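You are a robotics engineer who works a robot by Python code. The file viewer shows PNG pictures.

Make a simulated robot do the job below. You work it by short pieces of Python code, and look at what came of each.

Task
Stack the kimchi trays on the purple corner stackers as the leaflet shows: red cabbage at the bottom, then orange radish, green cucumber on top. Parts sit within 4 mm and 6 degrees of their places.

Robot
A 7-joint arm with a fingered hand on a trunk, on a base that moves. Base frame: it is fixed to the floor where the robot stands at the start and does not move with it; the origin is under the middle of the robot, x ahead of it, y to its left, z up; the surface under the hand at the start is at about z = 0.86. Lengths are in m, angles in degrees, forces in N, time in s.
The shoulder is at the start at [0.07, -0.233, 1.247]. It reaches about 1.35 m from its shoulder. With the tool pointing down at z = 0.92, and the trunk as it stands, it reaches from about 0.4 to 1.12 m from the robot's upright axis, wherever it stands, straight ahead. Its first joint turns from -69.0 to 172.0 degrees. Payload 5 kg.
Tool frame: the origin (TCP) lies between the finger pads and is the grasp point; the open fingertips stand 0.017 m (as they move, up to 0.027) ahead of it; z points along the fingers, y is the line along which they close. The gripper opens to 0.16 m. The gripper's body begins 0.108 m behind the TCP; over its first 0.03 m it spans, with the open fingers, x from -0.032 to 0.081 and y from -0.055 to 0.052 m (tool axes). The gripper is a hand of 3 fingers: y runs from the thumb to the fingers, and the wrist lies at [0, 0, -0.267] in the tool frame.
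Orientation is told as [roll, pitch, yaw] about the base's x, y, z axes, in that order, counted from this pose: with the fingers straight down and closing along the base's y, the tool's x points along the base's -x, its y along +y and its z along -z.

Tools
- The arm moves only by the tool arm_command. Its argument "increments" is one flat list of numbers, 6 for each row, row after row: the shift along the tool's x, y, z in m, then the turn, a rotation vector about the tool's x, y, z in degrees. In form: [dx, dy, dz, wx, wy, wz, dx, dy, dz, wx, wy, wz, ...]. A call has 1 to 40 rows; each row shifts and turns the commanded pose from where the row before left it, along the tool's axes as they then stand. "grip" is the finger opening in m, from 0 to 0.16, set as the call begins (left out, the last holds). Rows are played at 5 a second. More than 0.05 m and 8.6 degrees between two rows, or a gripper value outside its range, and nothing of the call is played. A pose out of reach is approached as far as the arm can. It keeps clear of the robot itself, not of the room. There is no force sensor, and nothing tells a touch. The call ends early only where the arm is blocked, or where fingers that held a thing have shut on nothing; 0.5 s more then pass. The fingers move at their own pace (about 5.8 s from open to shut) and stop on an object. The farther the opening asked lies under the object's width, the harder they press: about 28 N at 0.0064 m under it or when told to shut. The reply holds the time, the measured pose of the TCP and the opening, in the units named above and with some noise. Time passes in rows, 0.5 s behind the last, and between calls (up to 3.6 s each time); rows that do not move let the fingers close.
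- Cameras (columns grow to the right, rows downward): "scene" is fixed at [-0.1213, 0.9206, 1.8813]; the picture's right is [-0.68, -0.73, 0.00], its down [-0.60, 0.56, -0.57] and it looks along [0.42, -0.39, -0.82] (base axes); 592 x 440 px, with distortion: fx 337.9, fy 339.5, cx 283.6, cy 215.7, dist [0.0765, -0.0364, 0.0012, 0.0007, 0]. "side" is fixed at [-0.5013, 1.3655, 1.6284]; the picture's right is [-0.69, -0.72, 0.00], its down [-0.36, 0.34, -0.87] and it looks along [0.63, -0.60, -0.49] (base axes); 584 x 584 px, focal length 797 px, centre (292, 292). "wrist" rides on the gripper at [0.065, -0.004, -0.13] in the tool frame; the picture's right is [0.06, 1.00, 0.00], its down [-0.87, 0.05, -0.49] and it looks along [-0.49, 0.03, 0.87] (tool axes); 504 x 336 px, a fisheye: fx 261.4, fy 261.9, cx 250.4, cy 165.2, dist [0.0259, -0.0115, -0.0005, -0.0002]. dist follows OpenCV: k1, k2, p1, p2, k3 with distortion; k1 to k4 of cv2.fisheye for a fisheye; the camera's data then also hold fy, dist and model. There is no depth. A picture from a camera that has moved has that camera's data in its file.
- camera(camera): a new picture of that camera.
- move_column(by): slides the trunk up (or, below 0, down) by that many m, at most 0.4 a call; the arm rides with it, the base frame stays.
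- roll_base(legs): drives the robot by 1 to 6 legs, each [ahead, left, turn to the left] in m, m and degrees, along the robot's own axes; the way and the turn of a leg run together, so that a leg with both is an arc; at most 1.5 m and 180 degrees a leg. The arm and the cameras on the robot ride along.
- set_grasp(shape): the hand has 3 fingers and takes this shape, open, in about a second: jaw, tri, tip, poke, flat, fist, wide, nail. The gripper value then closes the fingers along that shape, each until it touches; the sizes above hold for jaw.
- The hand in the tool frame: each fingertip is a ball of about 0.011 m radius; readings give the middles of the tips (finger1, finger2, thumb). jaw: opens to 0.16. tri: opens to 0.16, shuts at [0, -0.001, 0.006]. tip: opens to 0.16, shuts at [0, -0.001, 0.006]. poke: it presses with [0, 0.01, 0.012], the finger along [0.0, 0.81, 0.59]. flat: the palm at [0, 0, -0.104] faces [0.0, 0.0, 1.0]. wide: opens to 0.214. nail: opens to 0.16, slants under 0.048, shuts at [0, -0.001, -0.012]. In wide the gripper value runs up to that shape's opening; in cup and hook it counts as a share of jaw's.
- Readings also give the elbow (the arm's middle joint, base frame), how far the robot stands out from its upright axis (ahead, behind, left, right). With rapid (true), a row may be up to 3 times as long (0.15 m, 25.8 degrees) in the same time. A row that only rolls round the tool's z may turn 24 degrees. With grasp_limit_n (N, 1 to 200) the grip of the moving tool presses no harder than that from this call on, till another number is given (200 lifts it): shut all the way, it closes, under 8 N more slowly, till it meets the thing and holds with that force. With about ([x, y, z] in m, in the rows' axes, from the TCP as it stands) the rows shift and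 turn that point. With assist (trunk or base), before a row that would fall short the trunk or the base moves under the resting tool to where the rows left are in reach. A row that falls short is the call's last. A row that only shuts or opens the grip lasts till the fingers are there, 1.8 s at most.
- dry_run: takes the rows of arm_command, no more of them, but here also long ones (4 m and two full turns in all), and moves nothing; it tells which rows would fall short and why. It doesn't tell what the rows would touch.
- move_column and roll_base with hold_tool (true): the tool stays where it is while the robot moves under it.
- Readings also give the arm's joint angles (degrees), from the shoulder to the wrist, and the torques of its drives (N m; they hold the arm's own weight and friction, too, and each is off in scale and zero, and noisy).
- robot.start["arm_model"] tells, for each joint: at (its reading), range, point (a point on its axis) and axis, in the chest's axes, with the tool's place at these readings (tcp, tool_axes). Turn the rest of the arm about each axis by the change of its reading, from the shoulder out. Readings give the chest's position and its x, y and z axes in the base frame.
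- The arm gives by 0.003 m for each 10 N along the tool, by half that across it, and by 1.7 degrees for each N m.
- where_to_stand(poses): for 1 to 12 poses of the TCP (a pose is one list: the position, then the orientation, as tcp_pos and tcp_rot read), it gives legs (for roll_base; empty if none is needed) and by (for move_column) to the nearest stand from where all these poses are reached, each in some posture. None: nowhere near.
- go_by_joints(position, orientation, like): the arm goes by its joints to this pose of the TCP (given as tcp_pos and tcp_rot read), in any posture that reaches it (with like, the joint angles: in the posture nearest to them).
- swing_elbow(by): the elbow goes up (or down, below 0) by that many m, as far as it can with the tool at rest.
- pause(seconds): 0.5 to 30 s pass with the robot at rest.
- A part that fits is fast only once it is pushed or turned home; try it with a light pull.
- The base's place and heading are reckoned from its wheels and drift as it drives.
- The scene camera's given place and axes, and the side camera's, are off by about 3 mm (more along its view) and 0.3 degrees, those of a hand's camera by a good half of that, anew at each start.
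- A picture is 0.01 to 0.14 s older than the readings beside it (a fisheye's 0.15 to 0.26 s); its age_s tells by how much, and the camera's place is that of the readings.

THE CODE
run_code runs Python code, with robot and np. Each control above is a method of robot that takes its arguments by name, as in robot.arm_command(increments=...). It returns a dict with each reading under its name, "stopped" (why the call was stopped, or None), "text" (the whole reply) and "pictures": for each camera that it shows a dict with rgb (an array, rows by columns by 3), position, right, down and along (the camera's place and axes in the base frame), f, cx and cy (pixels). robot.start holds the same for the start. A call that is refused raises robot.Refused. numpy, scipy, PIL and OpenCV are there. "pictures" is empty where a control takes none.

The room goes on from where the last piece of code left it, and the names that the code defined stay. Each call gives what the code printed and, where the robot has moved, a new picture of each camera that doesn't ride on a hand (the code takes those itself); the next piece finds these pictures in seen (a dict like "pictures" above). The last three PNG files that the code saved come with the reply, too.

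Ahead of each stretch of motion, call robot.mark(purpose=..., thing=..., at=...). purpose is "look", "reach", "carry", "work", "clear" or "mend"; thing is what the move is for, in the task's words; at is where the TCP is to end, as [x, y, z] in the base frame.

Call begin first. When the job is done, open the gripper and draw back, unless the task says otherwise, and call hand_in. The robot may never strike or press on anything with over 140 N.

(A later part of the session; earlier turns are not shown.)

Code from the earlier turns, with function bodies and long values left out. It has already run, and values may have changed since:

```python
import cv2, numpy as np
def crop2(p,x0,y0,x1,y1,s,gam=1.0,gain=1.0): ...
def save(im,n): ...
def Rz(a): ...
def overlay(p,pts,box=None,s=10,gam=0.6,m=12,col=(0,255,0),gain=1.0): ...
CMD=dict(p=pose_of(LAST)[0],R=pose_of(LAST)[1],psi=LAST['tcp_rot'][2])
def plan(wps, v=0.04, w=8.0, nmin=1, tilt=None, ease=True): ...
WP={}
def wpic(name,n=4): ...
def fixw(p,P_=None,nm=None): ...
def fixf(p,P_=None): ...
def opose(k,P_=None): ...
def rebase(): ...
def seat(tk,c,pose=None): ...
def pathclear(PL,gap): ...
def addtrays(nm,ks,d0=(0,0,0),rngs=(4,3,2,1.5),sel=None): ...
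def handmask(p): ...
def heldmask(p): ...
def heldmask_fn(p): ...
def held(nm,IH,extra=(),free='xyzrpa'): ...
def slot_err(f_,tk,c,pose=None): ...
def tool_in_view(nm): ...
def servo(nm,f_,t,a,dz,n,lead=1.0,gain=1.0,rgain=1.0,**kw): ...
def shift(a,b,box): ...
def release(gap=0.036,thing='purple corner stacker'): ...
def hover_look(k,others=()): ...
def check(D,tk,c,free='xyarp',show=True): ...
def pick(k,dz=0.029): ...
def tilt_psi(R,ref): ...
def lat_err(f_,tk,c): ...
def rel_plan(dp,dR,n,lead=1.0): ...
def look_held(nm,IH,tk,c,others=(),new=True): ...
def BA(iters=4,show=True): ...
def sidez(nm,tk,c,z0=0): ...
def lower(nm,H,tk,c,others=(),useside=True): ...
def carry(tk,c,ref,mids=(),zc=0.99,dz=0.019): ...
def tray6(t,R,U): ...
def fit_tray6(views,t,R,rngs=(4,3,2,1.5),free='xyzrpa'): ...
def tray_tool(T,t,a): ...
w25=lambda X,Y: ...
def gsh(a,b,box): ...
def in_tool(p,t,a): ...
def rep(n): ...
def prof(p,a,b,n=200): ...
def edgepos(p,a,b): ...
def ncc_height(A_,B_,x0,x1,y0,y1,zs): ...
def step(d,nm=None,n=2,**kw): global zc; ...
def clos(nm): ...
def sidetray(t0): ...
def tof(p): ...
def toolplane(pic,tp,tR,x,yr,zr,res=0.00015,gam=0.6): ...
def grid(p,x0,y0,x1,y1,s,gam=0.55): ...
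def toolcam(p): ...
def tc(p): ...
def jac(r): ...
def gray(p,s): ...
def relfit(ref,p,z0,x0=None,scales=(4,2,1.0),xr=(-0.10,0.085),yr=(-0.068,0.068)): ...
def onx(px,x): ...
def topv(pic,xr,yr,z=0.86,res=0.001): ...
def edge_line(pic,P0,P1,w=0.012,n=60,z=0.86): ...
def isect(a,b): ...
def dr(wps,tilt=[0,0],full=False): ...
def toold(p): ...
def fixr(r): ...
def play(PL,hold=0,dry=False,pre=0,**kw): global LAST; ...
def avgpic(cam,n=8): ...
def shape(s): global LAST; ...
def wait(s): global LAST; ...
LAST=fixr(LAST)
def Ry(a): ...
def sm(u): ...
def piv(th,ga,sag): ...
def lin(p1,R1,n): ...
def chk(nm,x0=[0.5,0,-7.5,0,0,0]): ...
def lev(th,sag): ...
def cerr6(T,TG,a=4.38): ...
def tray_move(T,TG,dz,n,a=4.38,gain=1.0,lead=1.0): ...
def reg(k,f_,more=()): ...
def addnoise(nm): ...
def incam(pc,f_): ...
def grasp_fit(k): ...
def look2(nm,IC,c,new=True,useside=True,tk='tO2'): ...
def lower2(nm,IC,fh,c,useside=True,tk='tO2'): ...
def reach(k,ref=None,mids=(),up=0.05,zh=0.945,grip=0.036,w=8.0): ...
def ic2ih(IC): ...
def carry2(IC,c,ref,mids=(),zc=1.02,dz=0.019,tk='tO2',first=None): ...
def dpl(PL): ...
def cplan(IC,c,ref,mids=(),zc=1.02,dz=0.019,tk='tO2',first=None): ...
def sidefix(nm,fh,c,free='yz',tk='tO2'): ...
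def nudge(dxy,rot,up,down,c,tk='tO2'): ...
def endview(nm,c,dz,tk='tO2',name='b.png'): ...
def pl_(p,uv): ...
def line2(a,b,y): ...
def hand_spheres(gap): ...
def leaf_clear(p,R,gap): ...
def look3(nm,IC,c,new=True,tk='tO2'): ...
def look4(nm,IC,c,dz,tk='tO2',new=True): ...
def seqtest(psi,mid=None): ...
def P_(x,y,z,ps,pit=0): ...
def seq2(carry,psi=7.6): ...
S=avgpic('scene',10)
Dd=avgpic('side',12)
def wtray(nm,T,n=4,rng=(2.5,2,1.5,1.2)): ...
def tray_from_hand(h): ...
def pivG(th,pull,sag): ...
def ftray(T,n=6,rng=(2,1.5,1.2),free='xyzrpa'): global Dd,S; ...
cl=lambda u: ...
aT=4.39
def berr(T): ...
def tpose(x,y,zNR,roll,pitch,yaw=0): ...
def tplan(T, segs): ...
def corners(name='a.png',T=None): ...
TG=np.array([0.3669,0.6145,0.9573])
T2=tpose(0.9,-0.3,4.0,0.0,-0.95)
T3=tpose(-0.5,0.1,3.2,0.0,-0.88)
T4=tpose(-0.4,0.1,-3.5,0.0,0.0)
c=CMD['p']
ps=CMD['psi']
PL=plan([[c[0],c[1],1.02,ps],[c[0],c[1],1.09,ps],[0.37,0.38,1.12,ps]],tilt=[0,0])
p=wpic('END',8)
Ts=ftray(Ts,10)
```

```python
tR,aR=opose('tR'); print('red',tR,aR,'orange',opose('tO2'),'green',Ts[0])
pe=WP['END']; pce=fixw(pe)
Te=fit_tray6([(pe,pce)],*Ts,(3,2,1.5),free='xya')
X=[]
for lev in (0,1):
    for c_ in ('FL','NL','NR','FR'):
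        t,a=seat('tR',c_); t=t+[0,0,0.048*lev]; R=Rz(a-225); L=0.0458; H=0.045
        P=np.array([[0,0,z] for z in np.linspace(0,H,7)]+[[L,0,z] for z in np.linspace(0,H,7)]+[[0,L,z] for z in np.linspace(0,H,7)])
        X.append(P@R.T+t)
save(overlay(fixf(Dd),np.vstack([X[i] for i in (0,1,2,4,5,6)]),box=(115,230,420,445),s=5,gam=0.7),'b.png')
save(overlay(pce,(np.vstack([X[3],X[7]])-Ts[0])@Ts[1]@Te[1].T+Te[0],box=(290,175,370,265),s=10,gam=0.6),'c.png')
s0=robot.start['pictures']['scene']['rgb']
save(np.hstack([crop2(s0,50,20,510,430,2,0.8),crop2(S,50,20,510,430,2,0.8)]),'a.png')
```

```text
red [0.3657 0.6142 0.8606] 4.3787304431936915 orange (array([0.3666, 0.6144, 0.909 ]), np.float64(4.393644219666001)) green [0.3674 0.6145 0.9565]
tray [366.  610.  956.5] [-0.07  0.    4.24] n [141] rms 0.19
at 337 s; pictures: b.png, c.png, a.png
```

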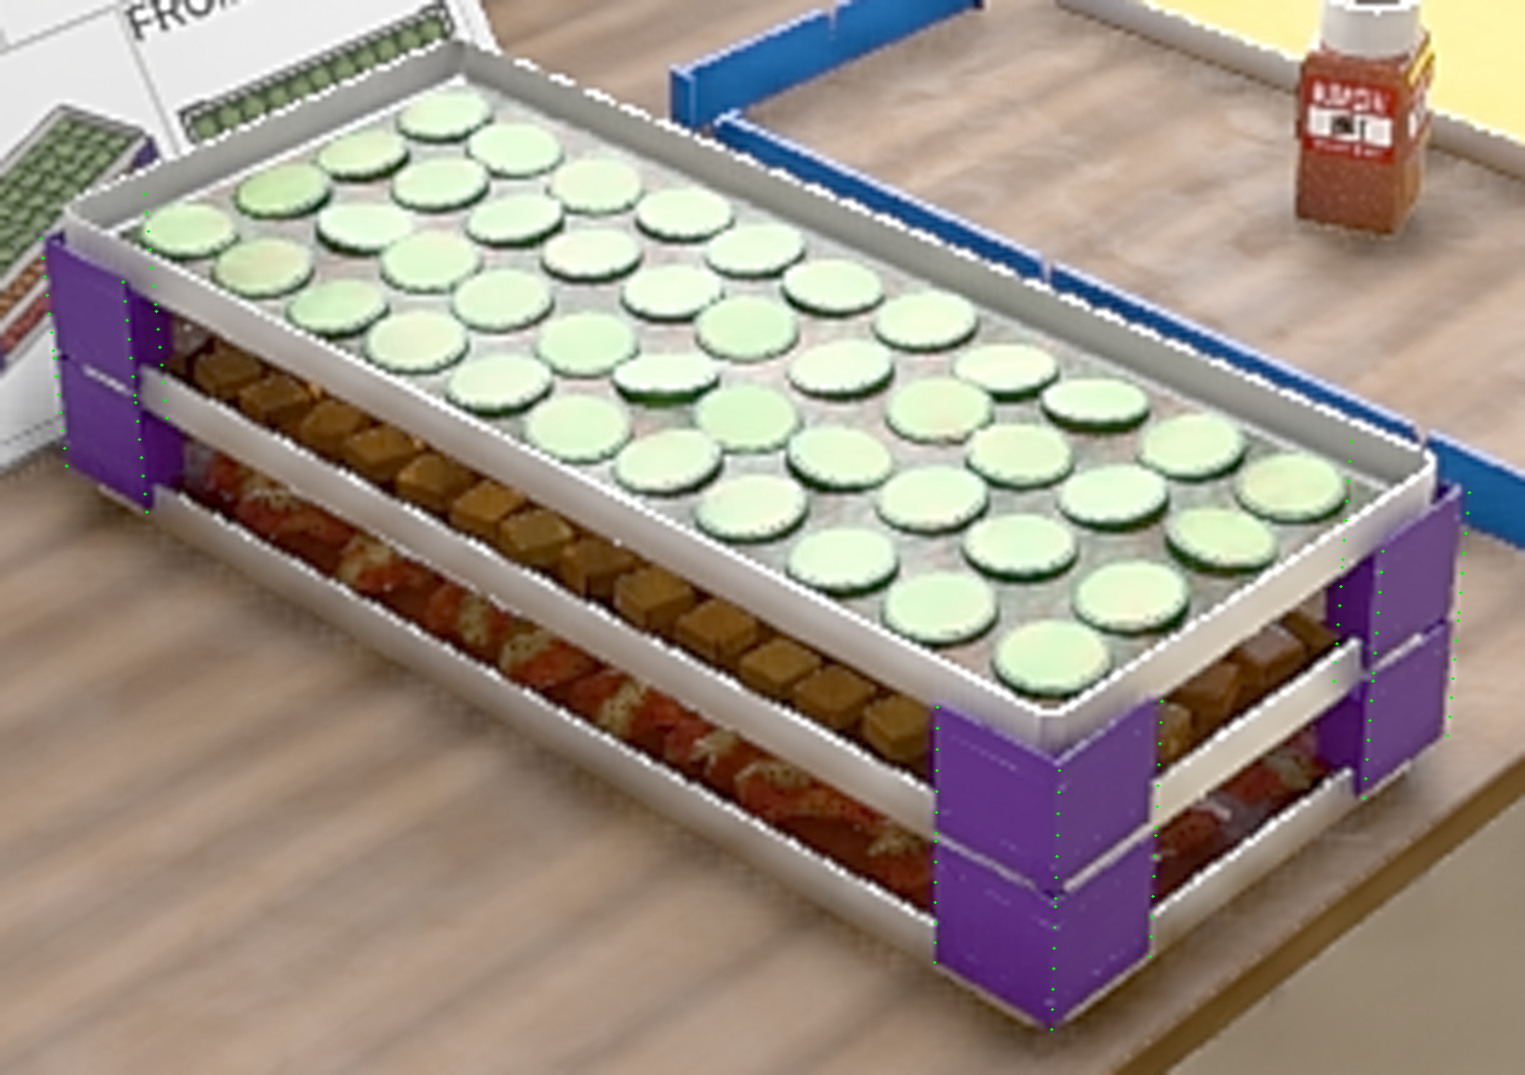

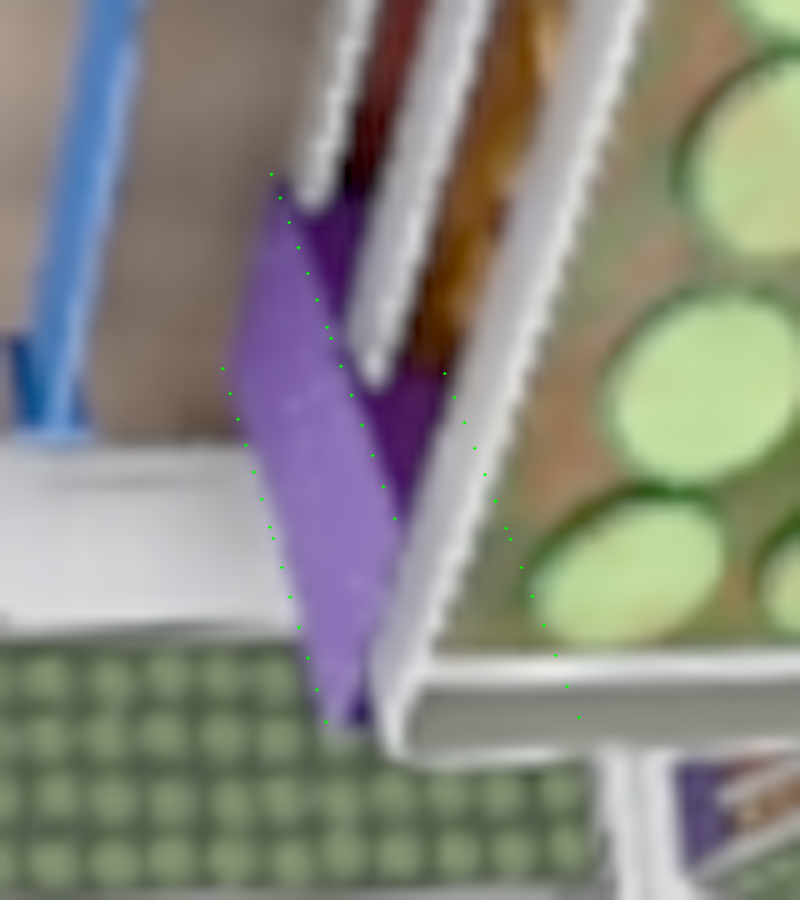

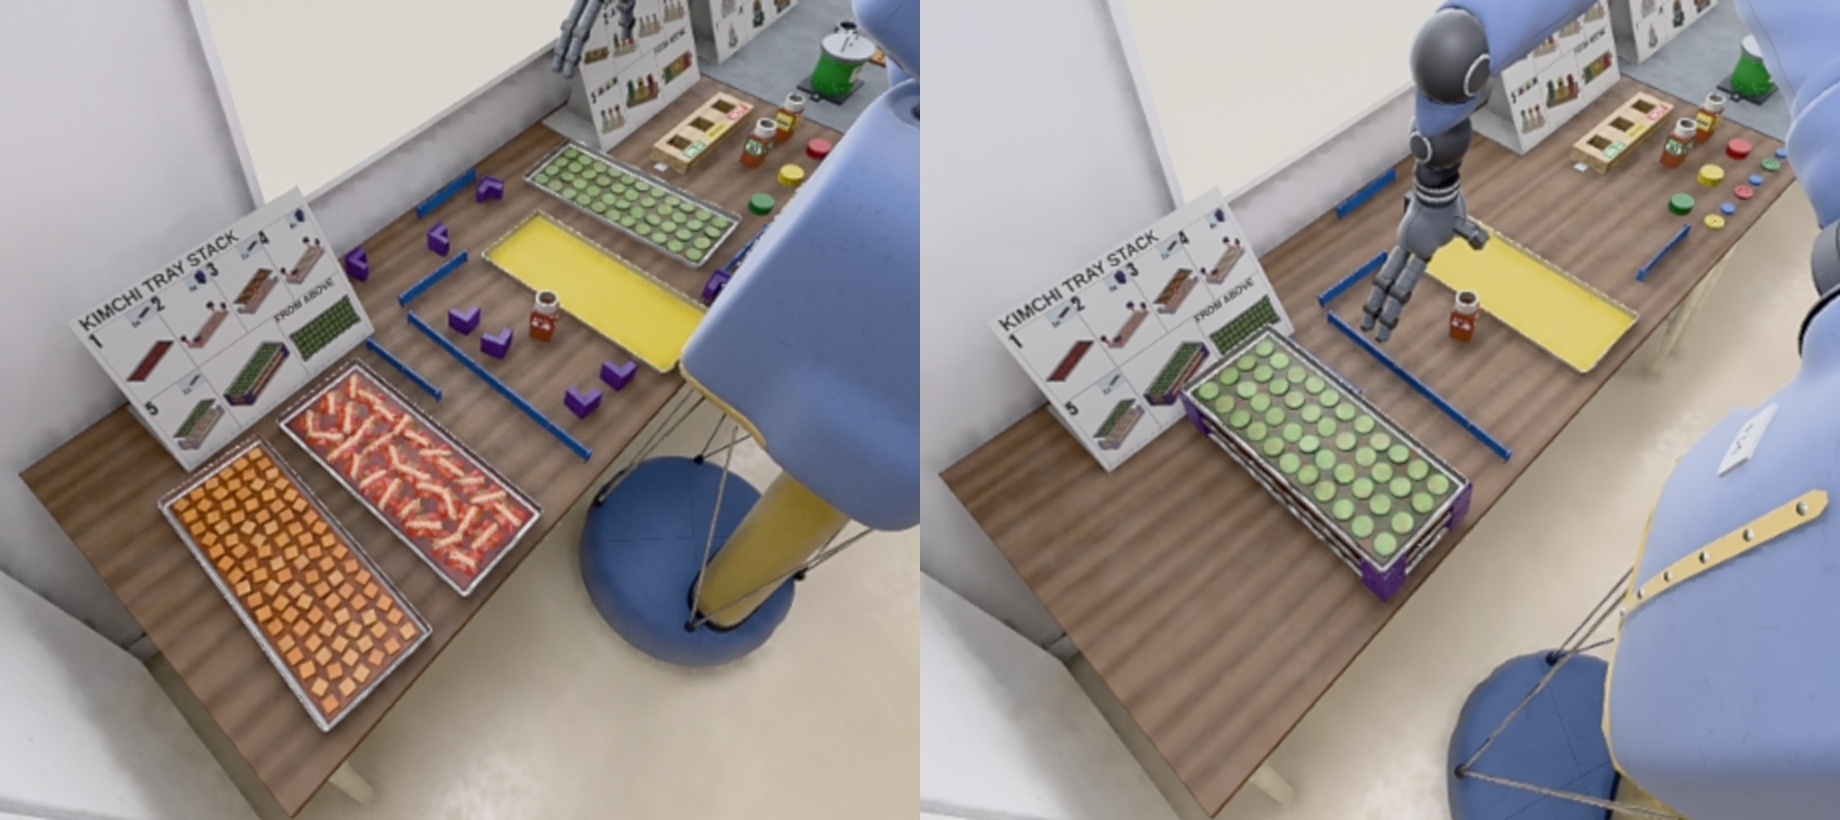

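Request:
hand_in()

```text
Handed in.
```

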